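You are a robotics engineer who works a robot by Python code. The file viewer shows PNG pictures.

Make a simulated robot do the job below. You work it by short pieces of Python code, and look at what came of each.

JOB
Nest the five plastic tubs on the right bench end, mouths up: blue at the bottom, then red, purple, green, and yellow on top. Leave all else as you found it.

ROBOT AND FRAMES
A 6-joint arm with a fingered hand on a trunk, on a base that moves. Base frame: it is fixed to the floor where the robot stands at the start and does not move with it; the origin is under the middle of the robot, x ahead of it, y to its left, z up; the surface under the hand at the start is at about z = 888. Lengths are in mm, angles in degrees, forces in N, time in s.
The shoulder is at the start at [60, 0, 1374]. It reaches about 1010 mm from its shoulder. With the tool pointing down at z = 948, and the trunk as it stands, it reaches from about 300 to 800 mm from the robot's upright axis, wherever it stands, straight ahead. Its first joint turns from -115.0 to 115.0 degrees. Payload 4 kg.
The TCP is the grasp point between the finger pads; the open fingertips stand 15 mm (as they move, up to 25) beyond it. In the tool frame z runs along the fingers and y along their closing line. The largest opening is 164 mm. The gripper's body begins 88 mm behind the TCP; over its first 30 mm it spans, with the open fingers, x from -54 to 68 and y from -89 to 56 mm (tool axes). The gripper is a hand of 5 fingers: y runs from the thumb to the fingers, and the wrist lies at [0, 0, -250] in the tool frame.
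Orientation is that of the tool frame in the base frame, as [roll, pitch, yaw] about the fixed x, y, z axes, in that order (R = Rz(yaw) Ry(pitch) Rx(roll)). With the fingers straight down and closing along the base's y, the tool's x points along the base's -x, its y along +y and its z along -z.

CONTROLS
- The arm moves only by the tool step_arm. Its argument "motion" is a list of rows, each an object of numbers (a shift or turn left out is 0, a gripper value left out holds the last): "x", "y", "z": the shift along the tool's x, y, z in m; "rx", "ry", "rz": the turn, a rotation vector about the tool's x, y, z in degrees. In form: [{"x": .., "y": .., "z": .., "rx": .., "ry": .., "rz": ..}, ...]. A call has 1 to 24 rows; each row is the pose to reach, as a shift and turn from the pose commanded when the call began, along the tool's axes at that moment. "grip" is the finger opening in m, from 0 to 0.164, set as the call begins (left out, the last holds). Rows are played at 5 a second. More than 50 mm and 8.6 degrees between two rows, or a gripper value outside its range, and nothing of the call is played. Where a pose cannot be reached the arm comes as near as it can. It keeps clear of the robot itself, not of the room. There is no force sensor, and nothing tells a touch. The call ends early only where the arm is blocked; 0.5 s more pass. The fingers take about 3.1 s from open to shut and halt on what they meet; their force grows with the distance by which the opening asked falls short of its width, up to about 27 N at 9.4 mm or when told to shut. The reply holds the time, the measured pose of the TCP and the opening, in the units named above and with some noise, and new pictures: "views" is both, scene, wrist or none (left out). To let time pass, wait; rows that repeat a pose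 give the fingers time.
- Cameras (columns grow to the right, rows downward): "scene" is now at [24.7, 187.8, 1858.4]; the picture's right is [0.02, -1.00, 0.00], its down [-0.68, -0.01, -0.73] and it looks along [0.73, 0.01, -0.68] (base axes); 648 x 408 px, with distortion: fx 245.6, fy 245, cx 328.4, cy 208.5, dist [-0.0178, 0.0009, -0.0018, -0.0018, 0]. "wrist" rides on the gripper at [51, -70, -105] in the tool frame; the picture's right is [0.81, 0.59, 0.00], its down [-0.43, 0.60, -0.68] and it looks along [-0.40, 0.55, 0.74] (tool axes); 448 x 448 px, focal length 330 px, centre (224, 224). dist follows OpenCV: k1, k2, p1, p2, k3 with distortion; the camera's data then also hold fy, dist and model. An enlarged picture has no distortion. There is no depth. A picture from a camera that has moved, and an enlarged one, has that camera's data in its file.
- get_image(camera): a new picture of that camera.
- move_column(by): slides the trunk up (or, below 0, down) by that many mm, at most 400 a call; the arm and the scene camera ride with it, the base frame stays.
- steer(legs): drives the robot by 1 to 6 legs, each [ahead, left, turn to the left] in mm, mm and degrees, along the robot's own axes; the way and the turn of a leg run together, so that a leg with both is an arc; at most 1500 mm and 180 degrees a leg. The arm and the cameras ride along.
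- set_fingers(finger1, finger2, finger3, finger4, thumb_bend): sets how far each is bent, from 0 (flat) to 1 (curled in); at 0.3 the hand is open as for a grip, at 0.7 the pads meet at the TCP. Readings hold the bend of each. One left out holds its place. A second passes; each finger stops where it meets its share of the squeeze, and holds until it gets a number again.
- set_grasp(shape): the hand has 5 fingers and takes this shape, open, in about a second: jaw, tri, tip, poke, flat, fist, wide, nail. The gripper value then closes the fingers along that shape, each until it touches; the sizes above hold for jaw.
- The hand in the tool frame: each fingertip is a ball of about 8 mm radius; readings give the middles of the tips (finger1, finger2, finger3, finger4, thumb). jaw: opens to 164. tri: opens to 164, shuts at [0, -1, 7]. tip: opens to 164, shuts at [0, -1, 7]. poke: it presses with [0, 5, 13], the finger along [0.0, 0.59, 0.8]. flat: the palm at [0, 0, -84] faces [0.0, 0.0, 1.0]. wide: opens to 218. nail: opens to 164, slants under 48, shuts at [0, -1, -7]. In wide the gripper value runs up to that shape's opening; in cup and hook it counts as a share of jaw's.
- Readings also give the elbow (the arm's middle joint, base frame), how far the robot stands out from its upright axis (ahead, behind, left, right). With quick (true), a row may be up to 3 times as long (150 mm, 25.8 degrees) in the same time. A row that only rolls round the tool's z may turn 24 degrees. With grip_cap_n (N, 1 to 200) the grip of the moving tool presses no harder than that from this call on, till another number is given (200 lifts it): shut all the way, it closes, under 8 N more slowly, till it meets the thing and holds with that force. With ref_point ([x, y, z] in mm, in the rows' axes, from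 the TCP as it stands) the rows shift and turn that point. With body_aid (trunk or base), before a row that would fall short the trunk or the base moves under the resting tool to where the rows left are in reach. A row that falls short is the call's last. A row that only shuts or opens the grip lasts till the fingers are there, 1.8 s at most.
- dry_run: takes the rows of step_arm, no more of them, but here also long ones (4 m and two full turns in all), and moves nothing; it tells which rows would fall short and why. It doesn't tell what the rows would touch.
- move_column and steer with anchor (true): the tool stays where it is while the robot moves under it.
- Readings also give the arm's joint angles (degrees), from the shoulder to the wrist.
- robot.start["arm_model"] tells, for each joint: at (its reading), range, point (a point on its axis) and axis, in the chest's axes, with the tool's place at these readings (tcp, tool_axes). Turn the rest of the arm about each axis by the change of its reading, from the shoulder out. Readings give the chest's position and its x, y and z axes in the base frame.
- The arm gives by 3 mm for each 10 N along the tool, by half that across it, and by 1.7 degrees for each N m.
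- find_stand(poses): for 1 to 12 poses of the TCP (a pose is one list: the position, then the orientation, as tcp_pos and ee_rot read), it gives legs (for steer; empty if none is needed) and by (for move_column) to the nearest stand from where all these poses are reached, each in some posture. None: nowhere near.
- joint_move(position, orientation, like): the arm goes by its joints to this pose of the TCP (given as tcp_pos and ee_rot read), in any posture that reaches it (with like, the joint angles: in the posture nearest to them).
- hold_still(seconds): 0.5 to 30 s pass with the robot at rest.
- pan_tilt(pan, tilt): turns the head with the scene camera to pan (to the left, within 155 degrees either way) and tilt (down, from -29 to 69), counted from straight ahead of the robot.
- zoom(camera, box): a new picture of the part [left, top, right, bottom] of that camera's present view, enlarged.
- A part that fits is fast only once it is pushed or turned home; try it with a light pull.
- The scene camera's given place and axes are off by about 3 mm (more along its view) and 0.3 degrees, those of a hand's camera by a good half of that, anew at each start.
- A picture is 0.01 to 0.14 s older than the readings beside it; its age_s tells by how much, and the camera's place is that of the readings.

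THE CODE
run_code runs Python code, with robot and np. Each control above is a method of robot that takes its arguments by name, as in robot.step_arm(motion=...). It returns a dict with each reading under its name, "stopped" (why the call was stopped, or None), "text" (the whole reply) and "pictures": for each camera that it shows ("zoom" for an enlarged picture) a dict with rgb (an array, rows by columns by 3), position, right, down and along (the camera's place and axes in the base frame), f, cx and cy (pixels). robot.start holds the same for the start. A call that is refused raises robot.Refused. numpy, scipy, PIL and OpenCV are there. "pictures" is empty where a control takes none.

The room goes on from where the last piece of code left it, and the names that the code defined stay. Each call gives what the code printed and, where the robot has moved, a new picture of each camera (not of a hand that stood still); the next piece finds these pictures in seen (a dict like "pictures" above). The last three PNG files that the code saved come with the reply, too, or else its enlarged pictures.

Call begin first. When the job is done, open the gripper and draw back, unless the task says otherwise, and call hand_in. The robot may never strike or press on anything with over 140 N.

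Request:
begin()

```text
The code runs in /workdir/runs/start0.
time_s: 0.0
tcp_pos: [489.0, -135.1, 1255.3]
ee_rot: [-180.0, -0.1, -179.9]
width: 163.8
shape: jaw
bend: [0.3, 0.3, 0.3, 0.3, 0.3]
fingertips: [[84.7, -28.8, 6.9], [54.1, 73.9, 6.9], [-53.0, 73.2, 7.2], [-85.0, -28.0, 7.1], [0.3, -89.6, 6.4]]
joint angles: [17.5, 10.1, 0.0, 116.4, 0.0, 53.5, -107.5]
elbow: [155.1, -29.4, 1714.0]
trunk travel left (down, up): [-902.0, 88.0]
robot x, y, heading: [-2.1, -0.3, -0.2]
stands out: [585.0, 308.0, 308.0, 308.0]
chest position: [1.5, -0.5, 1373.7]
chest axes: [[1.0, 0.0, -0.001], [0.0, 1.0, -0.0004], [0.001, 0.0004, 1.0]]
head pan, tilt: [1.0, 43.0]
at 0 s; pictures: scene, wrist
```

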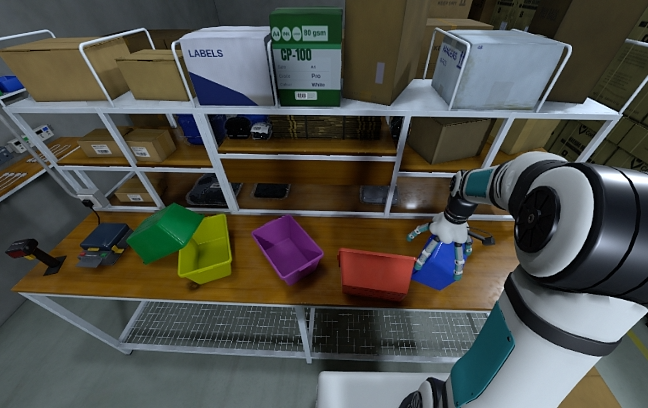

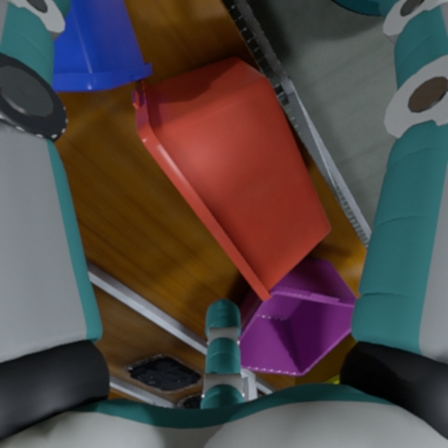

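```python
print(robot.start.keys())
print(robot.start['text'])
print(robot.start['arm_model'])
from PIL import Image
def sv(p,name):
    Image.fromarray(p['rgb']).save(name)
r=robot.zoom(camera='scene',box=[110,180,270,300]); z1=r['pictures']['zoom']; print(z1['rgb'].shape,{k:v for k,v in z1.items() if k!='rgb'})
r=robot.zoom(camera='scene',box=[230,190,390,310]); z2=r['pictures']['zoom']
r=robot.zoom(camera='scene',box=[360,190,520,310]); z3=r['pictures']['zoom']
print({k:v for k,v in robot.start['pictures']['scene'].items() if k!='rgb'})
```

```text
dict_keys(['stopped', 'text', 'time_s', 'tcp_pos', 'ee_rot', 'width', 'shape', 'bend', 'fingertips', 'joint angles', 'elbow', 'trunk travel left (down, up)', 'robot x, y, heading', 'stands out', 'chest position', 'chest axes', 'head pan, tilt', 'pictures', 'arm_model'])
time_s: 0.0
tcp_pos: [489.0, -135.1, 1255.3]
ee_rot: [-180.0, -0.1, -179.9]
width: 163.8
shape: jaw
bend: [0.3, 0.3, 0.3, 0.3, 0.3]
fingertips: [[84.7, -28.8, 6.9], [54.1, 73.9, 6.9], [-53.0, 73.2, 7.2], [-85.0, -28.0, 7.1], [0.3, -89.6, 6.4]]
joint angles: [17.5, 10.1, 0.0, 116.4, 0.0, 53.5, -107.5]
elbow: [155.1, -29.4, 1714.0]
trunk travel left (down, up): [-902.0, 88.0]
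robot x, y, heading: [-2.1, -0.3, -0.2]
stands out: [585.0, 308.0, 308.0, 308.0]
chest position: [1.5, -0.5, 1373.7]
chest axes: [[1.0, 0.0, -0.001], [0.0, 1.0, -0.0004], [0.001, 0.0004, 1.0]]
head pan, tilt: [1.0, 43.0]
{'at': [17.48, 10.07, 0.0, 116.42, -0.01, 53.51, -107.48], 'range': [[-112.0, 112.0], [-18.0, 155.0], [0.0, 0.0], [2.0, 147.0], [-164.0, 164.0], [-81.0, 81.0], [-172.0, 172.0]], 'point': [[58.7, -0.5, -99.6], [58.6, -0.6, 0.4], [76.1, -6.2, 104.6], [153.7, -30.8, 341.0], [275.0, -69.0, 295.5], [486.0, -135.3, 132.2], [486.0, -135.3, 62.2]], 'axis': [[0.001, 0.0004, -1.0], [0.3004, 0.9538, 0.0007], [0.0, 0.0, 0.0], [0.3004, 0.9538, 0.0007], [0.7674, -0.2412, -0.594], [0.3003, 0.9538, 0.0006], [0.001, 0.0003, -1.0]], 'slides': [False, False, False, False, False, False, False], 'tcp': [486.2, -135.2, -117.8], 'tool_axes': [[-1.0, 0.0, -0.001], [0.0, 1.0, 0.0003], [0.001, 0.0003, -1.0]]}
(411, 648, 3) {'position': array([  24.7,  187.8, 1858.4]), 'right': array([ 1.810e-02, -9.998e-01,  4.000e-04]), 'down': array([-0.6831, -0.0127, -0.7303]), 'along': array([ 0.7301,  0.013 , -0.6832]), 'f': 826.3, 'cx': 794.0, 'cy': 96.1, 'age_s': 0.02}
{'position': array([  24.7,  187.8, 1858.4]), 'right': array([ 1.810e-02, -9.998e-01,  4.000e-04]), 'down': array([-0.6831, -0.0127, -0.7303]), 'along': array([ 0.7301,  0.013 , -0.6832]), 'f': 245.6, 'cx': 328.4, 'cy': 208.5, 'fy': 245.0, 'dist': array([-0.0178,  0.0009, -0.0018, -0.0018,  0.    ]), 'model': 'radial', 'age_s': 0.02}
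at 0 s; pictures: 002_zoom.png, 003_zoom.png, 004_zoom.png
```

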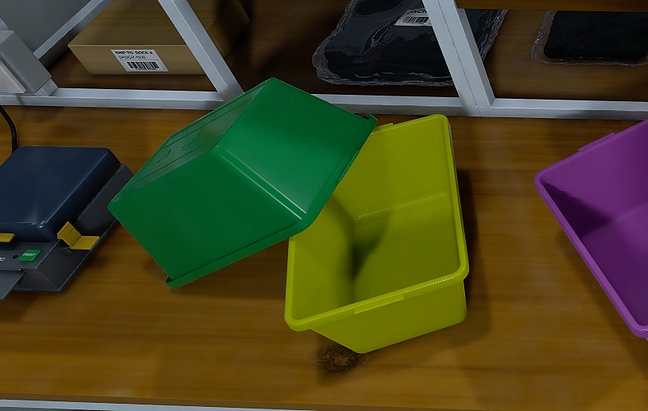

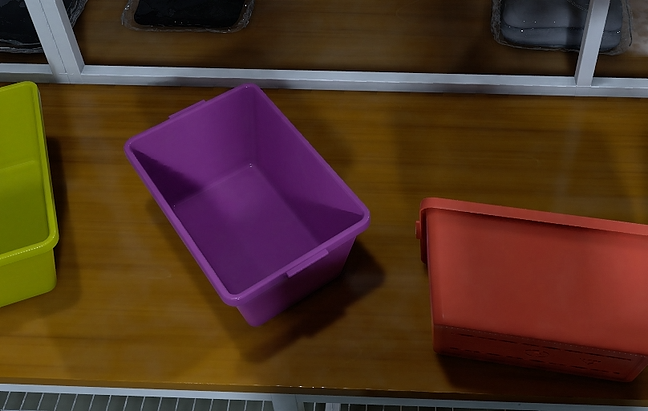

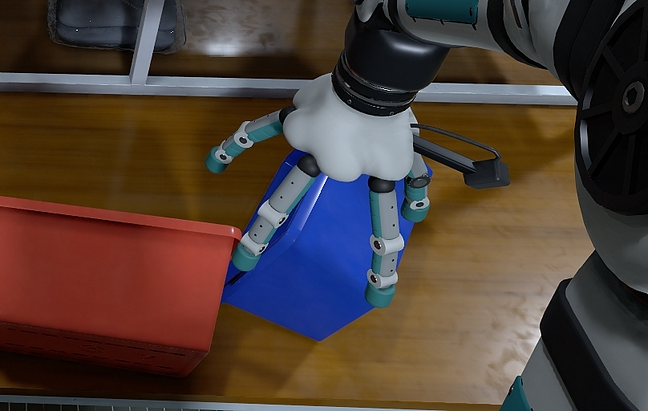

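```python
import cv2, time
from scipy.spatial.transform import Rotation as Rot
np.set_printoptions(precision=1,suppress=True,linewidth=160)
def ray(p,u,v):
    if 'dist' in p and p.get('dist') is not None:
        K=np.array([[p['f'],0,p['cx']],[0,p.get('fy',p['f']),p['cy']],[0,0,1]])
        x,y=cv2.undistortPoints(np.array([[[u,v]]],float),K,np.array(p['dist'],float))[0,0]
    else:
        x,y=(u-p['cx'])/p['f'],(v-p['cy'])/p['f']
    d=np.array(p['along'])+x*np.array(p['right'])+y*np.array(p['down'])
    return np.array(p['position'],float),d/np.linalg.norm(d)
def onz(p,u,v,z=888):
    o,d=ray(p,u,v); return o+d*(z-o[2])/d[2]
def proj(p,P):
    P=np.atleast_2d(P)-np.array(p['position'])
    x=P@np.array(p['right']); y=P@np.array(p['down']); z=P@np.array(p['along'])
    x=x/z;y=y/z
    if p.get('dist') is not None:
        k1,k2,p1,p2,k3=p['dist']; r2=x*x+y*y
        s=1+k1*r2+k2*r2*r2+k3*r2**3
        x,y=x*s+2*p1*x*y+p2*(r2+2*x*x), y*s+p1*(r2+2*y*y)+2*p2*x*y
    return np.c_[x*p['f']+p['cx'],y*p.get('fy',p['f'])+p['cy']]
def tri(*obs):
    A=np.zeros((3,3));b=np.zeros(3)
    rs=[ray(*o) for o in obs]
    for o,d in rs:
        M=np.eye(3)-np.outer(d,d);A+=M;b+=M@o
    X=np.linalg.solve(A,b)
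    return X,[float(np.linalg.norm(np.cross(X-o,d))) for o,d in rs]
s0=robot.start['pictures']['scene']; w0=robot.start['pictures']['wrist']
for n,(u,v) in dict(fl=(12,291),front=(310,305),frontR=(490,310),back=(230,216),backR=(500,221),backL=(95,211)).items():
    print(n,onz(s0,u,v))
print('purple bottom corner',onz(z2,255,325), onz(z2,343,268))
print('red',onz(z2,435,352),onz(z3,186,375))
print('blue',onz(z3,320,341),onz(z3,222,300))
print('yellow',onz(z1,360,353),onz(z1,466,318),'green',onz(z1,172,288))
print({k:v for k,v in w0.items() if k!='rgb'})
```

```text
fl [ 508.  1560.7  888. ]
front [482.2 270.5 888. ]
frontR [ 469.5 -459.7  888. ]
back [989.2 756.2 888. ]
backR [ 975.9 -747.6  888. ]
backL [1012.1 1551.7  888. ]
purple bottom corner [569.  364.8 888. ] [655.3 257.2 888. ]
red [536.4 136.  888. ] [ 504.9 -101.8  888. ]
blue [ 553.  -280.4  888. ] [ 609.  -169.5  888. ]
yellow [566.4 757.1 888. ] [619.9 636.3 888. ] green [ 659.2 1055.3  888. ]
{'position': array([ 437.5, -202.6, 1359. ]), 'right': array([-0.8,  0.6, -0. ]), 'down': array([0.4, 0.6, 0.7]), 'along': array([ 0.4,  0.5, -0.7]), 'f': 330.2, 'cx': 224.0, 'cy': 224.0, 'age_s': 0.038}
at 0 s; pictures: none, as the robot has not moved
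```

```python
np.set_printoptions(precision=2,suppress=True,linewidth=160)
r=robot.pan_tilt(pan=-50,tilt=43); a=r['pictures']['scene']; sv(a,'a.png'); print(r['text'])
r=robot.pan_tilt(pan=50,tilt=43); b=r['pictures']['scene']; sv(b,'b.png')
r=robot.pan_tilt(pan=-120,tilt=43); c=r['pictures']['scene']; sv(c,'c.png')
r=robot.pan_tilt(pan=0,tilt=50)
```

```text
time_s: 1.6
tcp_pos: [489.0, -134.1, 1254.6]
ee_rot: [-179.9, -0.1, -179.9]
width: 163.8
shape: jaw
bend: [0.3, 0.3, 0.3, 0.3, 0.3]
fingertips: [[84.7, -28.8, 6.9], [54.1, 73.9, 6.9], [-53.0, 73.2, 7.2], [-85.0, -28.0, 7.1], [0.3, -89.6, 6.4]]
joint angles: [17.5, 10.1, 0.0, 116.3, -0.1, 53.6, -107.5]
elbow: [156.3, -28.7, 1711.8]
trunk travel left (down, up): [-902.0, 88.0]
robot x, y, heading: [-2.1, -0.3, -0.2]
stands out: [586.0, 308.0, 308.0, 308.0]
chest position: [1.5, -0.6, 1373.7]
chest axes: [[1.0, 0.0, -0.001], [0.0, 1.0, -0.0004], [0.001, 0.0004, 1.0]]
head pan, tilt: [-50.0, 43.0]
at 9 s; pictures: scene, wrist, a.png, b.png, c.png
```

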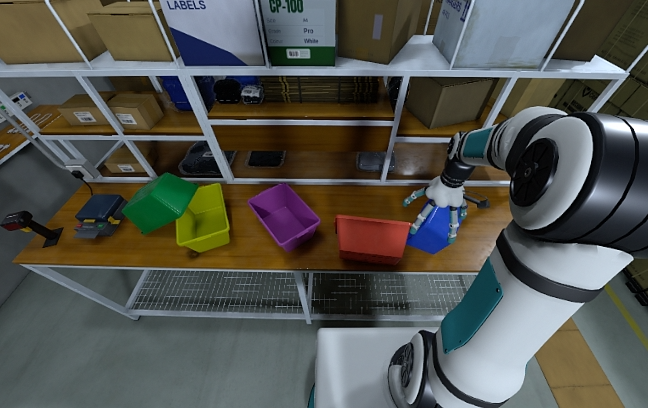

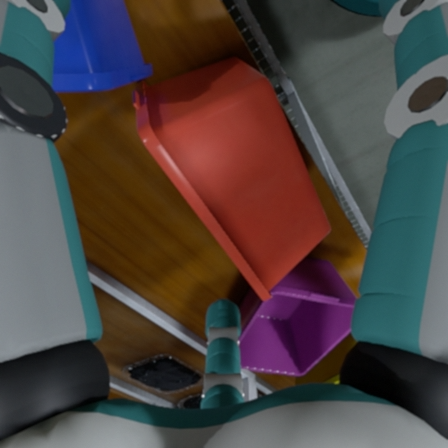

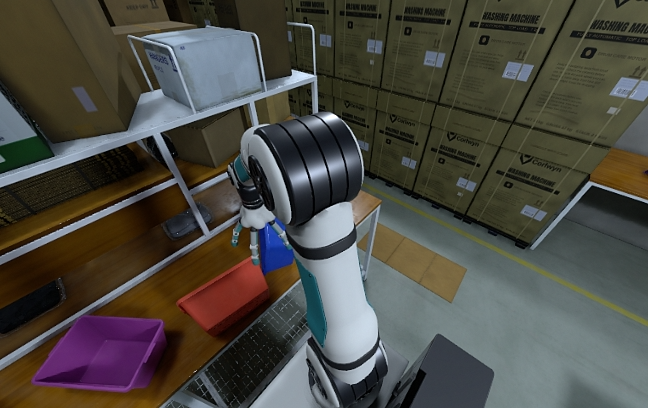

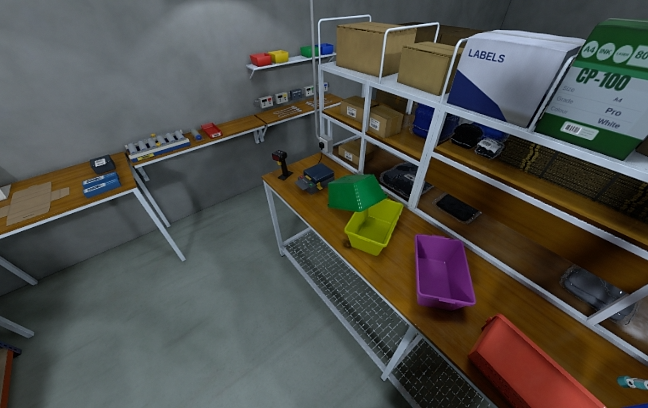

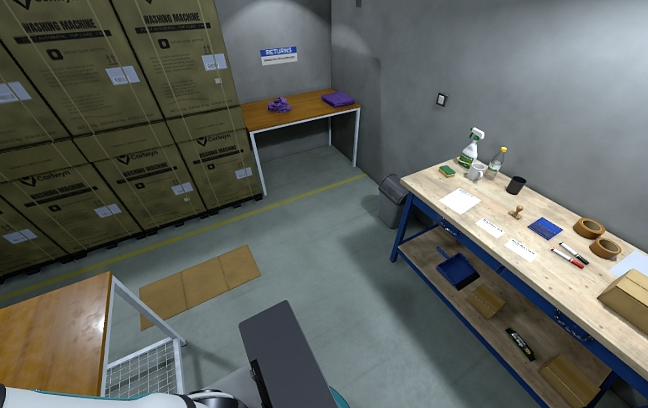

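```python
print('bench corner',onz(c,110,271),onz(a,382,201))
ST={}
def upd(r):
    for k in r:
        if k not in('pictures','text'): ST[k]=r[k]
    return r
def Rof(e): return Rot.from_euler('xyz',e,degrees=True).as_matrix()
def eul(R): return Rot.from_matrix(R).as_euler('xyz',degrees=True)
def cur(): return np.array(ST['tcp_pos'],float),Rof(ST['ee_rot'])
def show(r=None):
    print('t',ST['time_s'],'tcp',ST['tcp_pos'],'rot',ST['ee_rot'],'w',ST['width'],'j',ST['joint angles'],'base',ST['robot x, y, heading'],'chest z',ST['chest position'][2],'stop',ST['stopped'])
def rows_for(path,p0,R0,step=30,astep=6):
    rows=[];pp,Rp=p0,R0
    for p,R in path:
        p=np.array(p,float)
        rv=Rot.from_matrix(Rp.T@R).as_rotvec()
        n=max(1,int(np.ceil(max(np.linalg.norm(p-pp)/step,np.degrees(np.linalg.norm(rv))/astep))))
        for i in range(1,n+1):
            rows.append((pp+(p-pp)*i/n,Rp@Rot.from_rotvec(rv*i/n).as_matrix()))
        pp,Rp=p,R
    return rows
def enc(poses,p0,R0):
    out=[]
    for p,R in poses:
        d=R0.T@(p-p0)/1000; rv=np.degrees(Rot.from_matrix(R0.T@R).as_rotvec())
        out.append(dict(x=float(d[0]),y=float(d[1]),z=float(d[2]),rx=float(rv[0]),ry=float(rv[1]),rz=float(rv[2])))
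    return out
CMD=[None]
def base_pose():
    p,R=cur()
    if CMD[0] is not None:
        pc,Rc=CMD[0]
        if np.linalg.norm(pc-p)<12 and np.degrees(Rot.from_matrix(Rc.T@R).magnitude())<4: return pc,Rc
    return p,R
def follow(path,step=30,astep=6,views='none',quiet=False,**kw):
    p0,R0=base_pose()
    rows=rows_for(path,p0,R0,step,astep)
    r=None
    for i in range(0,len(rows),24):
        ch=rows[i:i+24]
        r=upd(robot.step_arm(motion=enc(ch,p0,R0),views=views if i+24>=len(rows) else 'none',**kw))
        p0,R0=ch[-1]; CMD[0]=(p0,R0)
        e=np.linalg.norm(np.array(r['tcp_pos'])-p0)
        if r['stopped'] or e>12:
            print('!! stopped',r['stopped'],'err',e); print(r['text']); CMD[0]=None; r['bad']=True; break
    if not quiet: show()
    return r
def goto(p,R=None,**kw):
    if R is None: R=base_pose()[1]
    return follow([(np.array(p,float),R)],**kw)
def dry(path,step=100,astep=20):
    p0,R0=base_pose()
    rows=rows_for(path,p0,R0,step,astep)
    r=robot.dry_run(motion=enc(rows,p0,R0)); print(r['text']); return r
def Rdown(yaw):  # tool y along the base direction at (90+yaw) deg
    return Rot.from_euler('z',yaw,degrees=True).as_matrix()@np.diag([-1.,1,-1])
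upd(robot.hold_still(seconds=0.5)); show()
dry([(np.array([400,-400,1255.]),Rdown(0)),(np.array([150,-520,1255.]),Rdown(-60))])
```

```text
bench corner [ 457.67 -919.45  888.  ] [ 458.53 -930.7   888.  ]
t 9.6 tcp [489.0, -134.0, 1254.6] rot [-179.9, -0.1, -179.9] w 163.8 j [17.5, 10.1, 0.0, 116.3, -0.1, 53.6, -107.5] base [-2.1, -0.3, -0.2] chest z 1373.7 stop None
every row is in reach
fingertips at the last pose, as now bent (base frame): [[81.0, -460.0, 1247.0], [185.0, -438.0, 1247.0], [238.0, -530.0, 1247.0], [166.0, -608.0, 1247.0], [70.0, -565.0, 1247.0]]
at 10 s; pictures: scene, wrist
```

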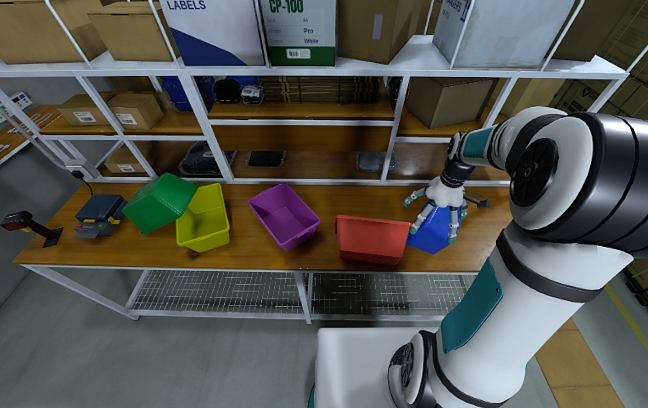

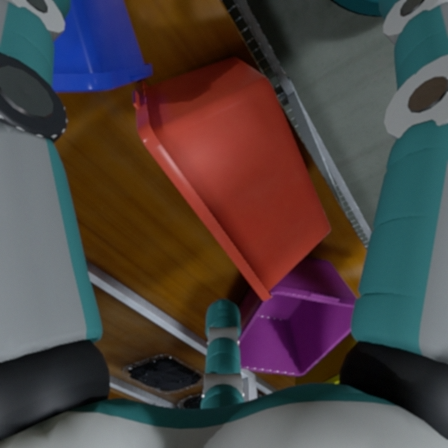

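```python
r=goto([470,-400,1255],Rdown(0),views='both'); w1=r['pictures']['wrist']; sv(w1,'w1.png')
r=goto([130,-520,1255],Rdown(-60),views='both'); s1=r['pictures']['scene']; w2=r['pictures']['wrist']
r=robot.zoom(camera='scene',box=[320,170,480,290]); z4=r['pictures']['zoom']; sv(z4,'z4.png')
```

```text
t 12.6 tcp [467.3, -400.8, 1254.7] rot [-180.0, -0.1, -179.9] w 163.8 j [44.5, 27.5, 0.0, 91.5, -0.1, 60.9, -134.5] base [-2.1, -0.3, -0.2] chest z 1374.5 stop None
t 16.3 tcp [126.5, -521.4, 1254.0] rot [179.9, 0.1, 120.0] w 163.8 j [82.8, 20.9, 0.0, 101.7, 0.2, 57.3, -113.0] base [-2.1, -0.3, -0.2] chest z 1372.9 stop None
at 16 s; pictures: scene, wrist, w1.png, z4.png
```

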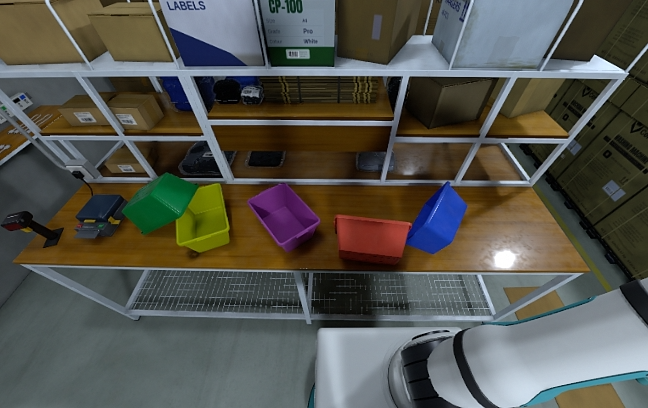

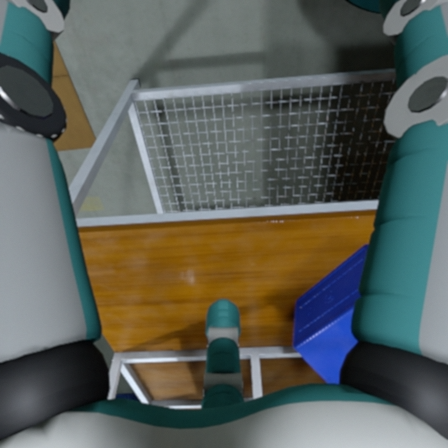

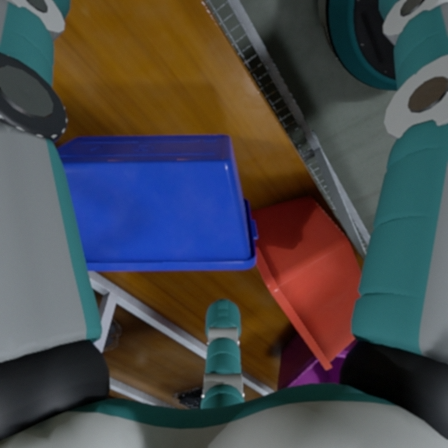

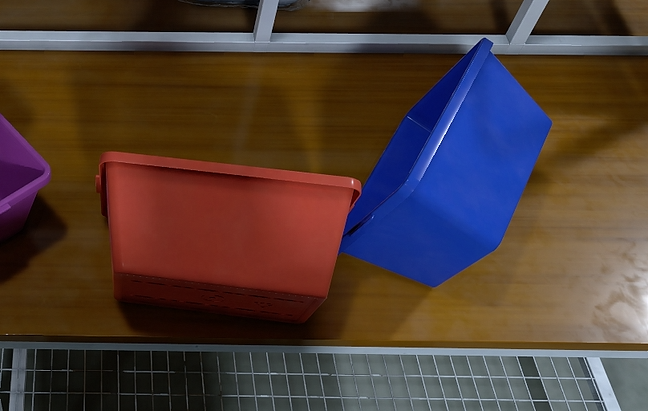

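```python
def zm(box,name=None,cam='scene'):
    p=robot.zoom(camera=cam,box=[float(x) for x in box])['pictures']['zoom']
    if name: sv(p,name)
    return p
zp1=zm([232,178,340,258],'zp1.png'); zr1=zm([318,200,426,275],'zr1.png'); zb1=zm([385,175,493,260],'zb1.png')
for z in (zp1,zr1,zb1): print(z['rgb'].shape,z['f'])
```

```text
(411, 648, 3) 1253.8
(411, 648, 3) 1331.5
(411, 648, 3) 1170.7
at 16 s; pictures: zp1.png, zr1.png, zb1.png
```

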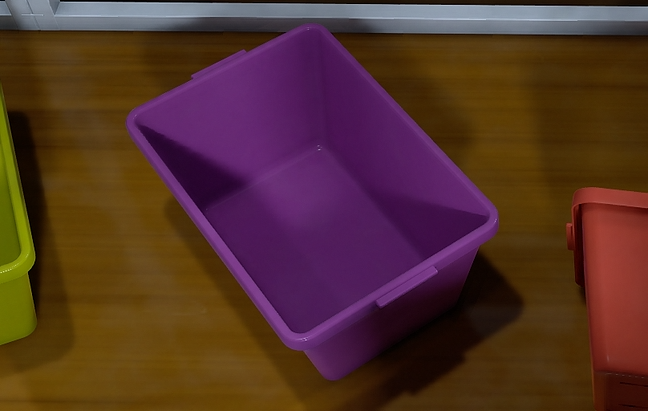

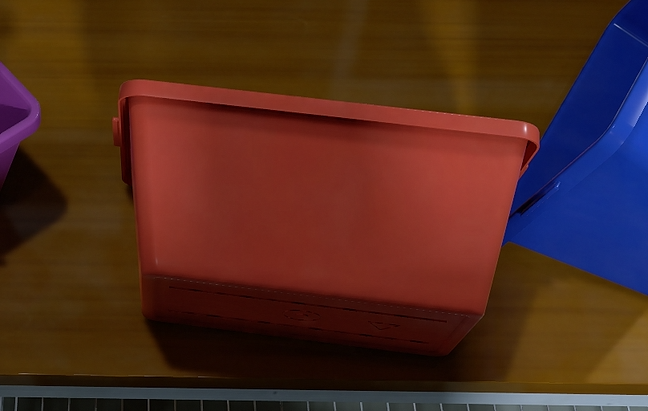

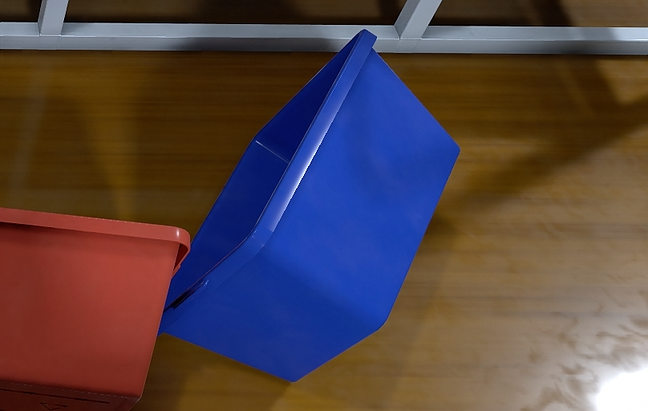

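```python
upd(robot.move_column(by=-350)); CMD[0]=None; show()
r=upd(robot.pan_tilt(pan=0,tilt=42)); s2=r['pictures']['scene']
def zat(P,half=54,name=None,s=None):
    if s is None: s=robot.get_image(camera='scene')['pictures']['scene']
    u,v=proj(s,P)[0]; h=half*408/648
    u=np.clip(u,half,648-half); v=np.clip(v,h,408-h)
    return zm([u-half,v-h,u+half,v+h],name)
zp2=zat([690,340,950],70,'zp2.png',s2); zr2=zat([590,10,970],70,'zr2.png',s2); zb2=zat([690,-290,970],70,'zb2.png',s2)
```

```text
t 21.1 tcp [126.4, -521.3, 905.7] rot [179.9, 0.1, 120.0] w 163.8 j [82.8, 20.9, 0.0, 101.9, 0.2, 57.1, -113.1] base [-2.1, -0.3, -0.2] chest z 1024.9 stop None
at 22 s; pictures: scene, wrist, zp2.png, zr2.png, zb2.png
```

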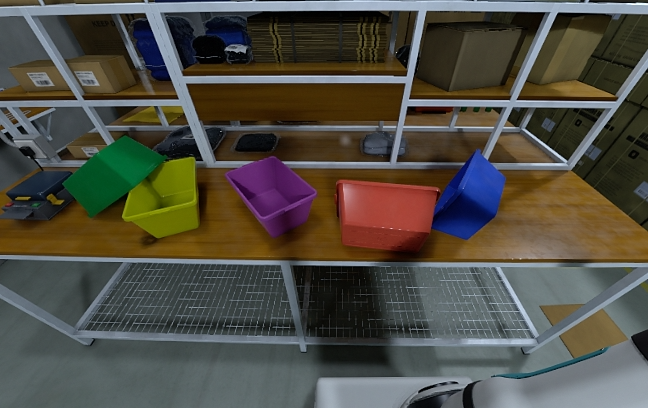

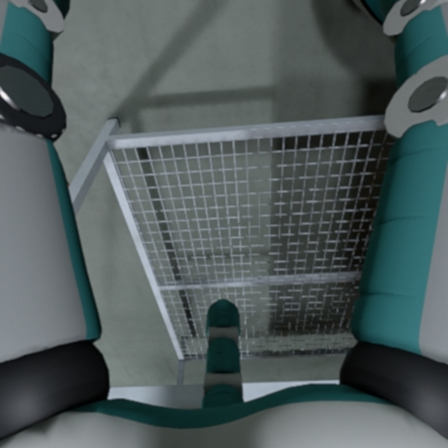

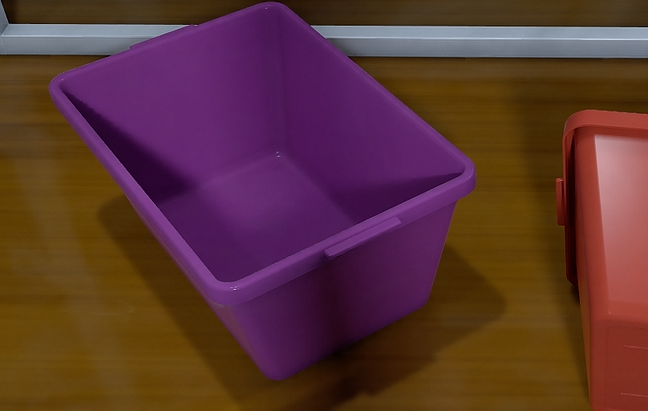

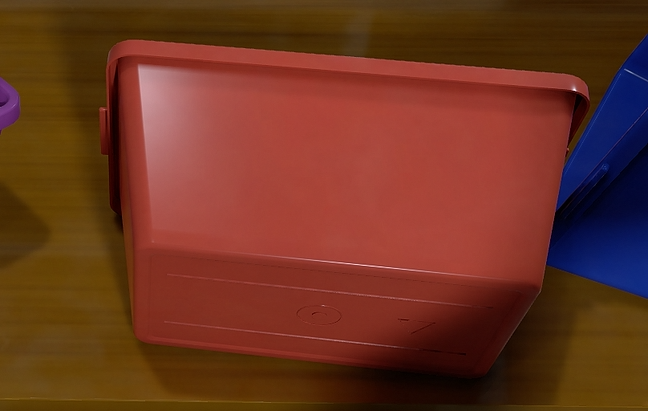

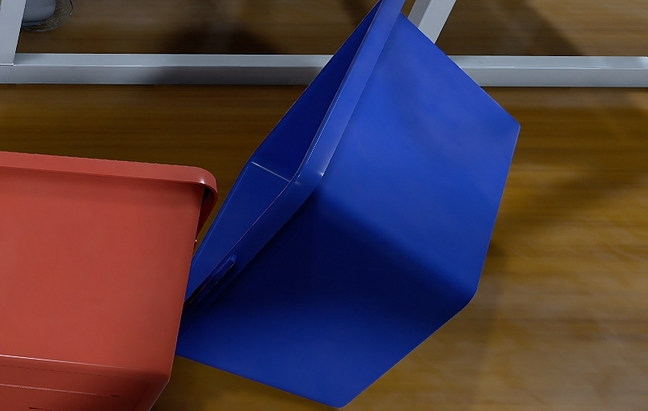

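```python
from scipy.optimize import least_squares
from scipy.spatial import ConvexHull
from scipy import ndimage as ndi
def cmask(rgb,col):
    h=cv2.cvtColor(cv2.GaussianBlur(rgb,(3,3),0),cv2.COLOR_RGB2HSV).astype(int); H,S,V=h[...,0],h[...,1],h[...,2]
    m={'purple':(H>130)&(H<165)&(S>90)&(V>15),'red':((H<9)|(H>172))&(S>80)&(V>20),'blue':(H>104)&(H<126)&(S>140)&(V>15),
       'green':(H>60)&(H<84)&(S>130)&(V>15),'yellow':(H>25)&(H<42)&(S>150)&(V>30)}[col]
    m=cv2.morphologyEx(m.astype(np.uint8),cv2.MORPH_OPEN,np.ones((3,3),np.uint8))
    m=cv2.morphologyEx(m,cv2.MORPH_CLOSE,np.ones((5,5),np.uint8))
    return m
COLS=['blue','red','purple','green','yellow']
def outline(p,col,nmax=250,near=None):
    m=cmask(p['rgb'],col)
    l,n=ndi.label(m)
    if n==0: return np.zeros((0,2))
    sz=ndi.sum(m,l,range(1,n+1))
    k=1+np.argmax(sz)
    m=ndi.binary_fill_holes(l==k).astype(np.uint8)
    cs,_=cv2.findContours(m,cv2.RETR_EXTERNAL,cv2.CHAIN_APPROX_NONE)
    c=max(cs,key=len)[:,0,:]
    oth=np.zeros_like(m)
    for o in COLS:
        if o!=col: oth|=cmask(p['rgb'],o)
    oth=cv2.dilate(oth,np.ones((7,7),np.uint8))
    Hh,Ww=m.shape
    ok=(c[:,0]>1)&(c[:,0]<Ww-2)&(c[:,1]>1)&(c[:,1]<Hh-2)&(oth[c[:,1],c[:,0]]==0)
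    c=c[ok].astype(float)
    return c[::max(1,len(c)//nmax)]
def rrect(L,W,r,z,n=5):
    pts=[]
    for k,(sx,sy) in enumerate([(1,1),(-1,1),(-1,-1),(1,-1)]):
        for a in np.linspace(0,90,n)+90*k:
            pts.append([sx*(L/2-r)+r*np.cos(np.radians(a)),sy*(W/2-r)+r*np.sin(np.radians(a)),z])
    return np.array(pts)
D=dict(L=280.,W=195.,H=135.,l=230.,w=145.,rim=9.,sk=13.,r=18.,rb=10.)
def parts(D):
    top=rrect(D['L'],D['W'],D['r'],D['H']); sk=rrect(D['L'],D['W'],D['r'],D['H']-D['sk'])
    bt=rrect(D['L']-2*D['rim'],D['W']-2*D['rim'],max(2,D['r']-D['rim']),D['H']); bb=rrect(D['l'],D['w'],D['rb'],0)
    return [np.r_[top,sk],np.r_[bt,bb]],[top,sk,bt,bb]
def sdist(p,T,D,c):
    R,t=T; ds=[]
    for P in parts(D)[0]:
        q=proj(p,P@R.T+t); e=ConvexHull(q).equations
        ds.append((c@e[:,:2].T+e[:,2]).max(1))
    return np.min(ds,0)+0.5
def draw(p,T,D=None,name=None,img=None,colr=(255,255,255)):
    if D is None: D=globals()['D']
    im=p['rgb'].copy() if img is None else img
    R,t=T; rings=parts(D)[1]
    for P in (rings[0],rings[1],rings[3]):
        q=proj(p,P@R.T+t); cv2.polylines(im,[np.round(q*16).astype(np.int32)],True,colr,1,cv2.LINE_AA,4)
    for i in (2,7,12,17):
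        q=proj(p,np.array([rings[2][i],rings[3][i]])@R.T+t); cv2.polylines(im,[np.round(q*16).astype(np.int32)],False,colr,1,cv2.LINE_AA,4)
    if name: Image.fromarray(im).save(name)
    return im
def Rz(a): return Rot.from_euler('z',a,degrees=True).as_matrix()
def Rx(a): return Rot.from_euler('x',a,degrees=True).as_matrix()
def Ry(a): return Rot.from_euler('y',a,degrees=True).as_matrix()
def T_up(x,y,yaw,z=888.): return Rz(yaw),np.array([x,y,z])
def T_side(x,y,yaw,D,z=888.):
    # lying on the long side -y (tub), mouth toward heading yaw+90.. : tub x along yaw
    a=np.degrees(np.arctan2(D['W']/2-D['w']/2,D['H']-D['sk']))
    R=Rz(yaw)@Rx(90-a)
    P=np.vstack(parts(D)[0])@R.T
    return R,np.array([x,y,z-P[:,2].min()])
obs={'purple':[zp1,zp2],'red':[zr1,zr2],'blue':[zb1,zb2]}
ol={k:[outline(p,k) for p in v] for k,v in obs.items()}
keys=['L','W','H','l','w','rim','sk','r','rb']
def unpack(x):
    Dd=dict(zip(keys,x[:9])); z=x[18]
    return Dd,{'purple':T_up(*x[9:12],z),'red':T_side(*x[12:15],Dd,z),'blue':T_side(*x[15:18],Dd,z)}
def res(x):
    Dd,T=unpack(x)
    return np.concatenate([sdist(p,T[k],Dd,c) for k in obs for p,c in zip(obs[k],ol[k])]+[[(x[18]-888)*1.0]])
x0=[D[k] for k in keys]+[690,340,35, 520,10,82, 640,-370,140,888]
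f=least_squares(res,x0,loss='soft_l1',f_scale=1.5,diff_step=None,x_scale=5)
Dd,TT=unpack(f.x); print(Dd); print(f.x[9:], np.median(np.abs(f.fun)),np.percentile(np.abs(f.fun),90))
for k in obs:
    Image.fromarray(np.hstack([draw(p,TT[k],Dd) for p in obs[k]])).save(f'fit_{k}.png')
```

```text
{'L': np.float64(305.3353997182381), 'W': np.float64(204.34417717273195), 'H': np.float64(132.8900263352873), 'l': np.float64(238.83145420466664), 'w': np.float64(141.7796892204693), 'rim': np.float64(6.281515548883503), 'sk': np.float64(12.468607523699657), 'r': np.float64(18.294502509260198), 'rb': np.float64(10.509604135873557)}
[ 703.1   386.82   37.66  502.49   22.34   81.85  640.63 -358.17  145.25  885.44] 0.6493935319828275 2.3361107723495316
at 22 s; pictures: fit_purple.png, fit_red.png, fit_blue.png
```

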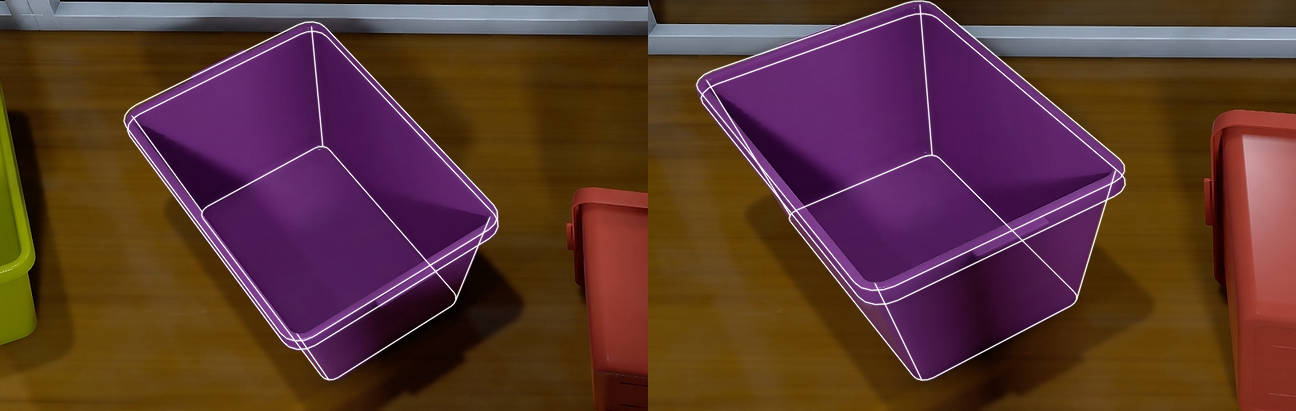

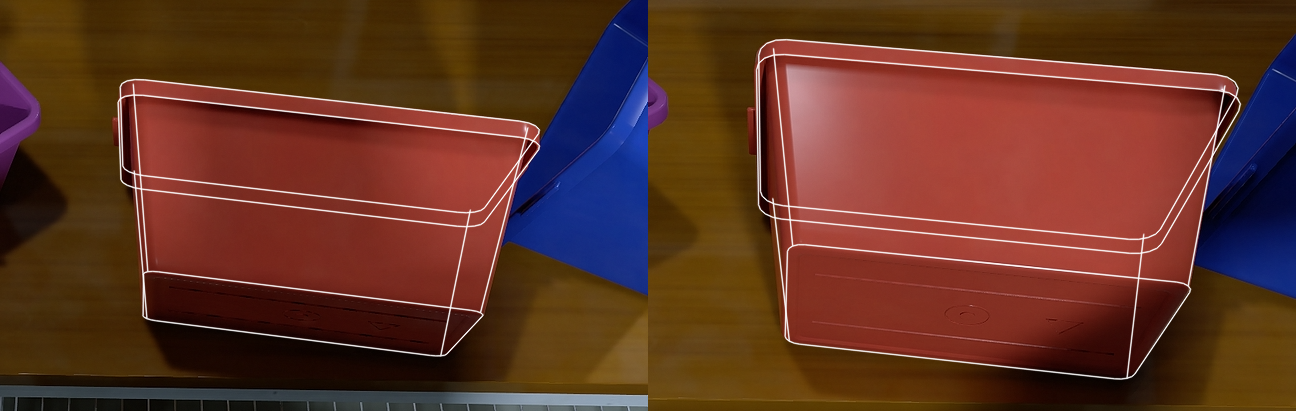

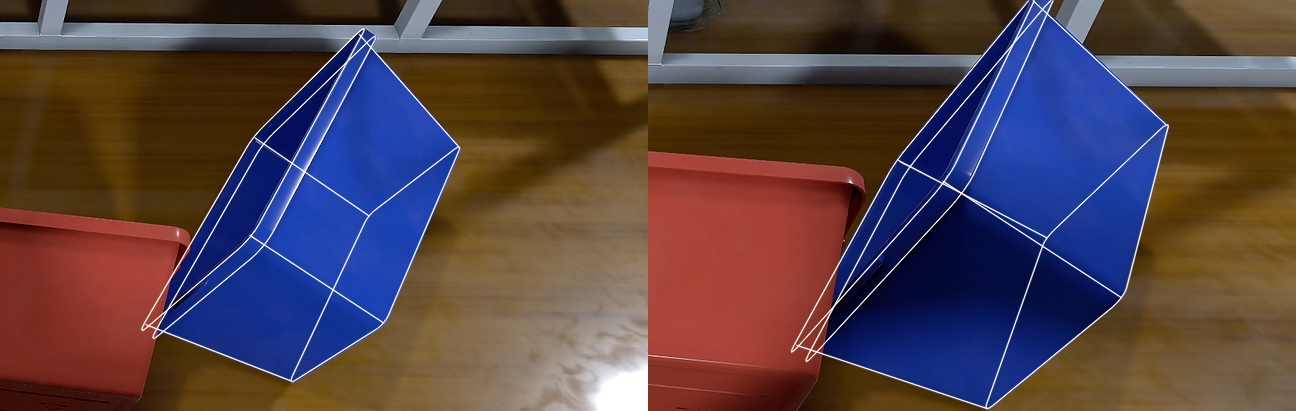

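```python
D={k:float(v) for k,v in Dd.items()}
zg2=zat([720,900,980],85,'zg2.png',s2)
def fit6(col,ps,T0,D_=None,fix=None,prior=None):
    D_=D_ or D
    cs=[outline(p,col) for p in ps]
    def mk(x): return (Rot.from_rotvec(np.radians(x[3:])).as_matrix()@T0[0],T0[1]+x[:3])
    def rs(x):
        e=[sdist(p,mk(x),D_,c) for p,c in zip(ps,cs) if len(c)]
        if fix=='flat': e.append(np.array([x[2],x[3]*5,x[4]*5])*20)
        if prior: e.append(x*prior)
        return np.concatenate(e)
    f=least_squares(rs,np.zeros(6),loss='soft_l1',f_scale=1.5,x_scale=[5,5,5,2,2,2])
    f=least_squares(rs,f.x,loss='cauchy',f_scale=1.5,x_scale=[5,5,5,2,2,2])
    T=mk(f.x); print(col,'t',T[1],'eul',eul(T[0]),'med %.2f p90 %.2f'%(np.median(np.abs(f.fun)),np.percentile(np.abs(f.fun),90)))
    return T
TT['yellow']=fit6('yellow',[z1,zg2],T_up(700,760,20,886),fix='flat')
TT['green']=fit6('green',[z1,zg2],(Rz(10)@Rx(140),np.array([750,1010,1050.])))
Image.fromarray(np.hstack([draw(p,TT['green'],img=draw(p,TT['yellow'])) for p in (z1,zg2)])).save('fit_g.png')
for k in TT: 
    P=parts(D)[1]; print(k,'rim',(P[0][[2,7,12,17]]@TT[k][0].T+TT[k][1]).round().tolist(),'base',(P[3][[2,7,12,17]]@TT[k][0].T+TT[k][1]).round().tolist())
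Image.fromarray(np.vstack([cv2.resize(s['rgb'],None,fx=2,fy=2,interpolation=cv2.INTER_CUBIC) for s in (s1,s2)])).save('s12.png')
```

```text
yellow t [700.39 746.72 886.  ] eul [ 0.    0.   23.42] med 0.61 p90 4.25
green t [ 797.03 1013.27 1057.61] eul [144.55  10.24   2.35] med 4.04 p90 13.10
purple rim [[761.0, 553.0, 1018.0], [527.0, 373.0, 1018.0], [646.0, 220.0, 1018.0], [879.0, 400.0, 1018.0]] base [[754.0, 512.0, 885.0], [570.0, 369.0, 885.0], [652.0, 262.0, 885.0], [837.0, 404.0, 885.0]]
red rim [[627.0, 153.0, 1081.0], [585.0, -138.0, 1081.0], [633.0, -145.0, 894.0], [675.0, 146.0, 894.0]] base [[502.0, 140.0, 1020.0], [469.0, -90.0, 1020.0], [503.0, -95.0, 888.0], [536.0, 135.0, 888.0]]
blue rim [[579.0, -189.0, 1081.0], [821.0, -356.0, 1081.0], [849.0, -316.0, 894.0], [607.0, -149.0, 894.0]] base [[535.0, -306.0, 1020.0], [727.0, -438.0, 1020.0], [746.0, -410.0, 888.0], [555.0, -278.0, 888.0]]
yellow rim [[797.0, 894.0, 1019.0], [527.0, 777.0, 1019.0], [604.0, 599.0, 1019.0], [874.0, 716.0, 1019.0]] base [[780.0, 855.0, 886.0], [567.0, 763.0, 886.0], [621.0, 638.0, 886.0], [834.0, 731.0, 886.0]]
green rim [[939.0, 863.0, 980.0], [649.0, 851.0, 1033.0], [623.0, 1008.0, 922.0], [913.0, 1020.0, 870.0]] base [[921.0, 963.0, 1076.0], [692.0, 954.0, 1117.0], [673.0, 1063.0, 1040.0], [902.0, 1073.0, 998.0]]
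at 22 s; pictures: zg2.png, fit_g.png, s12.png
```

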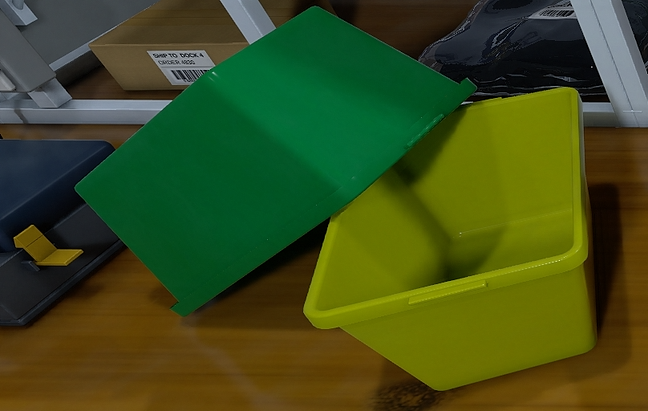

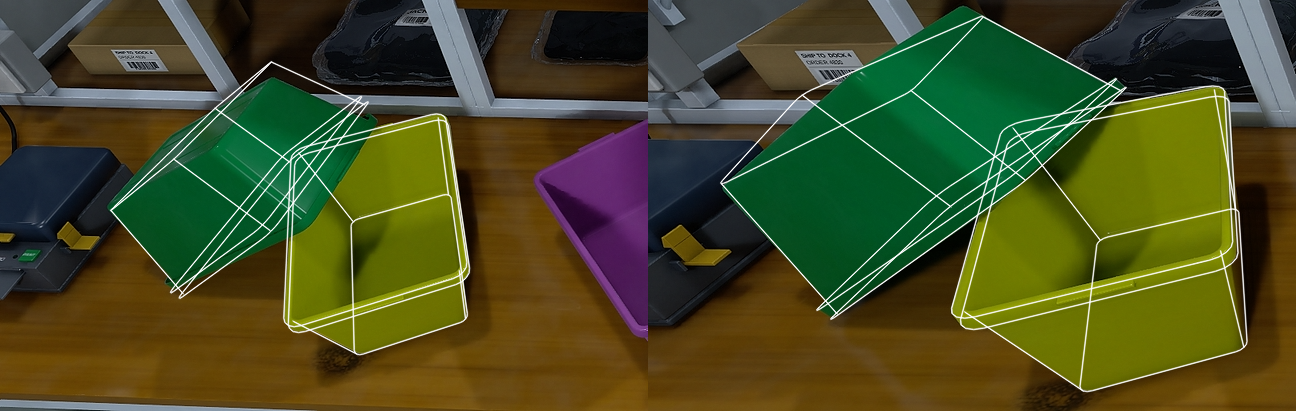

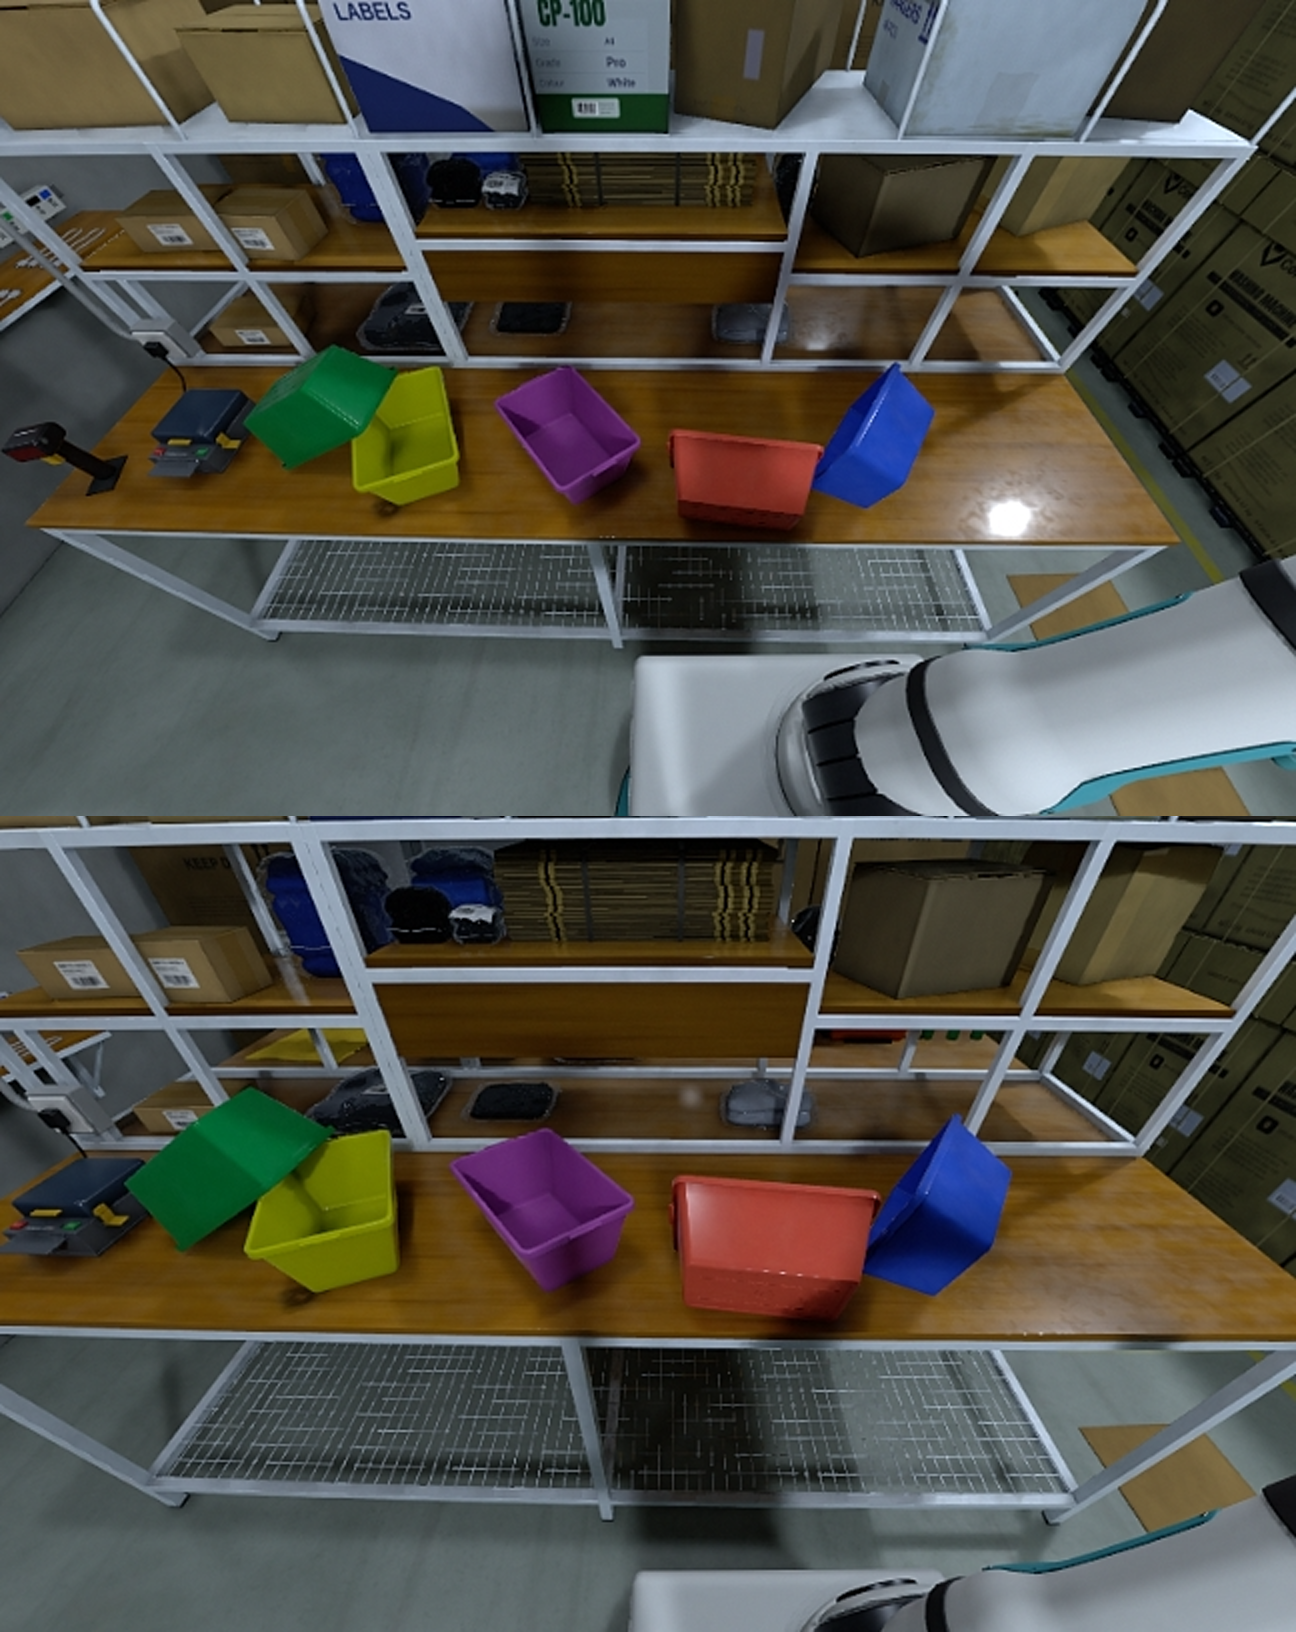

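```python
for a_,b_ in [((812,150),(843,828)),((795,246),(822,975)),((768,365),(788,1146)),((962,280),(1028,1022)),((1137,281),(1240,1024)),((1068,371),(1142,1155))]:
    print(tri((s1,a_[0]/2-.25,a_[1]/2-.25),(s2,b_[0]/2-.25,(b_[1]-816)/2-.25)))
upd(robot.move_column(by=350)); CMD[0]=None; show()
FK={}
for b in [0,0.15,0.3,0.4,0.5,0.55,0.6,0.65]:
    r=upd(robot.set_fingers(finger1=b,finger2=b,finger3=b,finger4=b,thumb_bend=b)); 
    r=upd(robot.hold_still(seconds=0.8))
    print(b,r['bend'],r['width'],r['fingertips']); FK[b]=r['fingertips']
upd(robot.set_fingers(finger1=.2,finger2=.2,finger3=.2,finger4=.2,thumb_bend=.65)); robot.hold_still(seconds=2)
for b in [0.7,0.75,0.8,0.9,1.0]:
    r=upd(robot.set_fingers(thumb_bend=b)); r=upd(robot.hold_still(seconds=0.5)); print(b,r['bend'],r['fingertips'][4])
upd(robot.set_grasp(shape='jaw')); print(ST['bend'])
```

```text
(array([ 972.83, -100.22, 1475.6 ]), [2.704661218436754, 2.7046612184366317])
(array([ 997.27, -118.69, 1265.6 ]), [1.4730385446041419, 1.4730385446039596])
(array([ 998.32, -120.74,  902.66]), [1.989928954442896, 1.9899289544429395])
(array([ 975.47, -520.63, 1192.73]), [2.32750179516841, 2.3275017951682875])
(array([ 966.66, -929.88, 1196.88]), [3.898866242687699, 3.898866242687768])
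(array([1005.35, -989.27,  872.63]), [3.254702304004401, 3.254702304004348])
t 26.9 tcp [125.6, -520.7, 1253.6] rot [179.8, 0.1, 120.0] w 163.8 j [82.9, 20.7, 0.0, 101.7, 0.2, 57.5, -113.1] base [-2.1, -0.3, -0.2] chest z 1372.2 stop None
0 [0.0, 0.0, 0.0, 0.0, 0.0] 123.7 [[111.6, -35.5, -9.6], [69.3, 95.7, -9.4], [-68.7, 95.6, -10.5], [-112.1, -35.7, -10.0], [-0.1, -117.7, -13.0]]
0.15 [0.14, 0.15, 0.15, 0.14, 0.0] 113.1 [[104.2, -33.5, -4.9], [64.4, 87.5, -4.0], [-64.4, 88.5, -3.5], [-103.2, -34.1, -4.6], [0.3, -109.5, -4.4]]
0.3 [0.3, 0.3, 0.3, 0.3, 0.29] 91.0 [[85.7, -27.7, 6.8], [52.6, 73.2, 7.5], [-53.5, 73.1, 6.5], [-86.1, -28.9, 7.5], [0.2, -89.4, 6.1]]
0.4 [0.4, 0.4, 0.4, 0.4, 0.39] 66.5 [[66.9, -22.3, 7.2], [40.4, 57.1, 6.7], [-41.5, 57.4, 7.5], [-66.5, -21.6, 7.1], [-0.2, -69.4, 7.2]]
0.5 [0.5, 0.5, 0.5, 0.5, 0.5] 43.3 [[47.1, -15.6, 5.8], [28.9, 40.8, 6.3], [-29.2, 39.8, 7.2], [-46.7, -15.3, 5.9], [-0.1, -48.7, 6.2]]
0.55 [0.55, 0.55, 0.55, 0.55, 0.55] 30.6 [[37.5, -12.1, 5.8], [22.9, 31.7, 6.7], [-22.6, 30.8, 7.0], [-37.1, -12.6, 5.8], [-0.2, -37.6, 6.4]]
0.6 [0.6, 0.6, 0.6, 0.6, 0.59] 18.2 [[26.9, -9.1, 7.6], [16.8, 23.2, 6.7], [-17.0, 23.0, 6.3], [-27.3, -8.8, 7.4], [0.4, -29.1, 6.0]]
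0.65 [0.65, 0.65, 0.65, 0.65, 0.65] 6.9 [[18.0, -6.2, 6.2], [11.6, 15.3, 6.3], [-11.6, 14.6, 7.2], [-17.3, -6.2, 6.8], [-0.2, -18.6, 6.7]]
0.7 [0.2, 0.2, 0.2, 0.2, 0.7] [0.2, -7.7, 6.8]
0.75 [0.2, 0.2, 0.2, 0.2, 0.75] [0.4, 0.5, 0.9]
0.8 [0.2, 0.2, 0.2, 0.2, 0.81] [0.4, 9.1, -5.5]
0.9 [0.2, 0.2, 0.2, 0.2, 0.9] [0.3, 20.3, -19.4]
1.0 [0.2, 0.2, 0.2, 0.2, 1.0] [0.5, 27.9, -33.1]
[0.39, 0.39, 0.39, 0.39, 0.41]
at 52 s; pictures: scene, wrist
```

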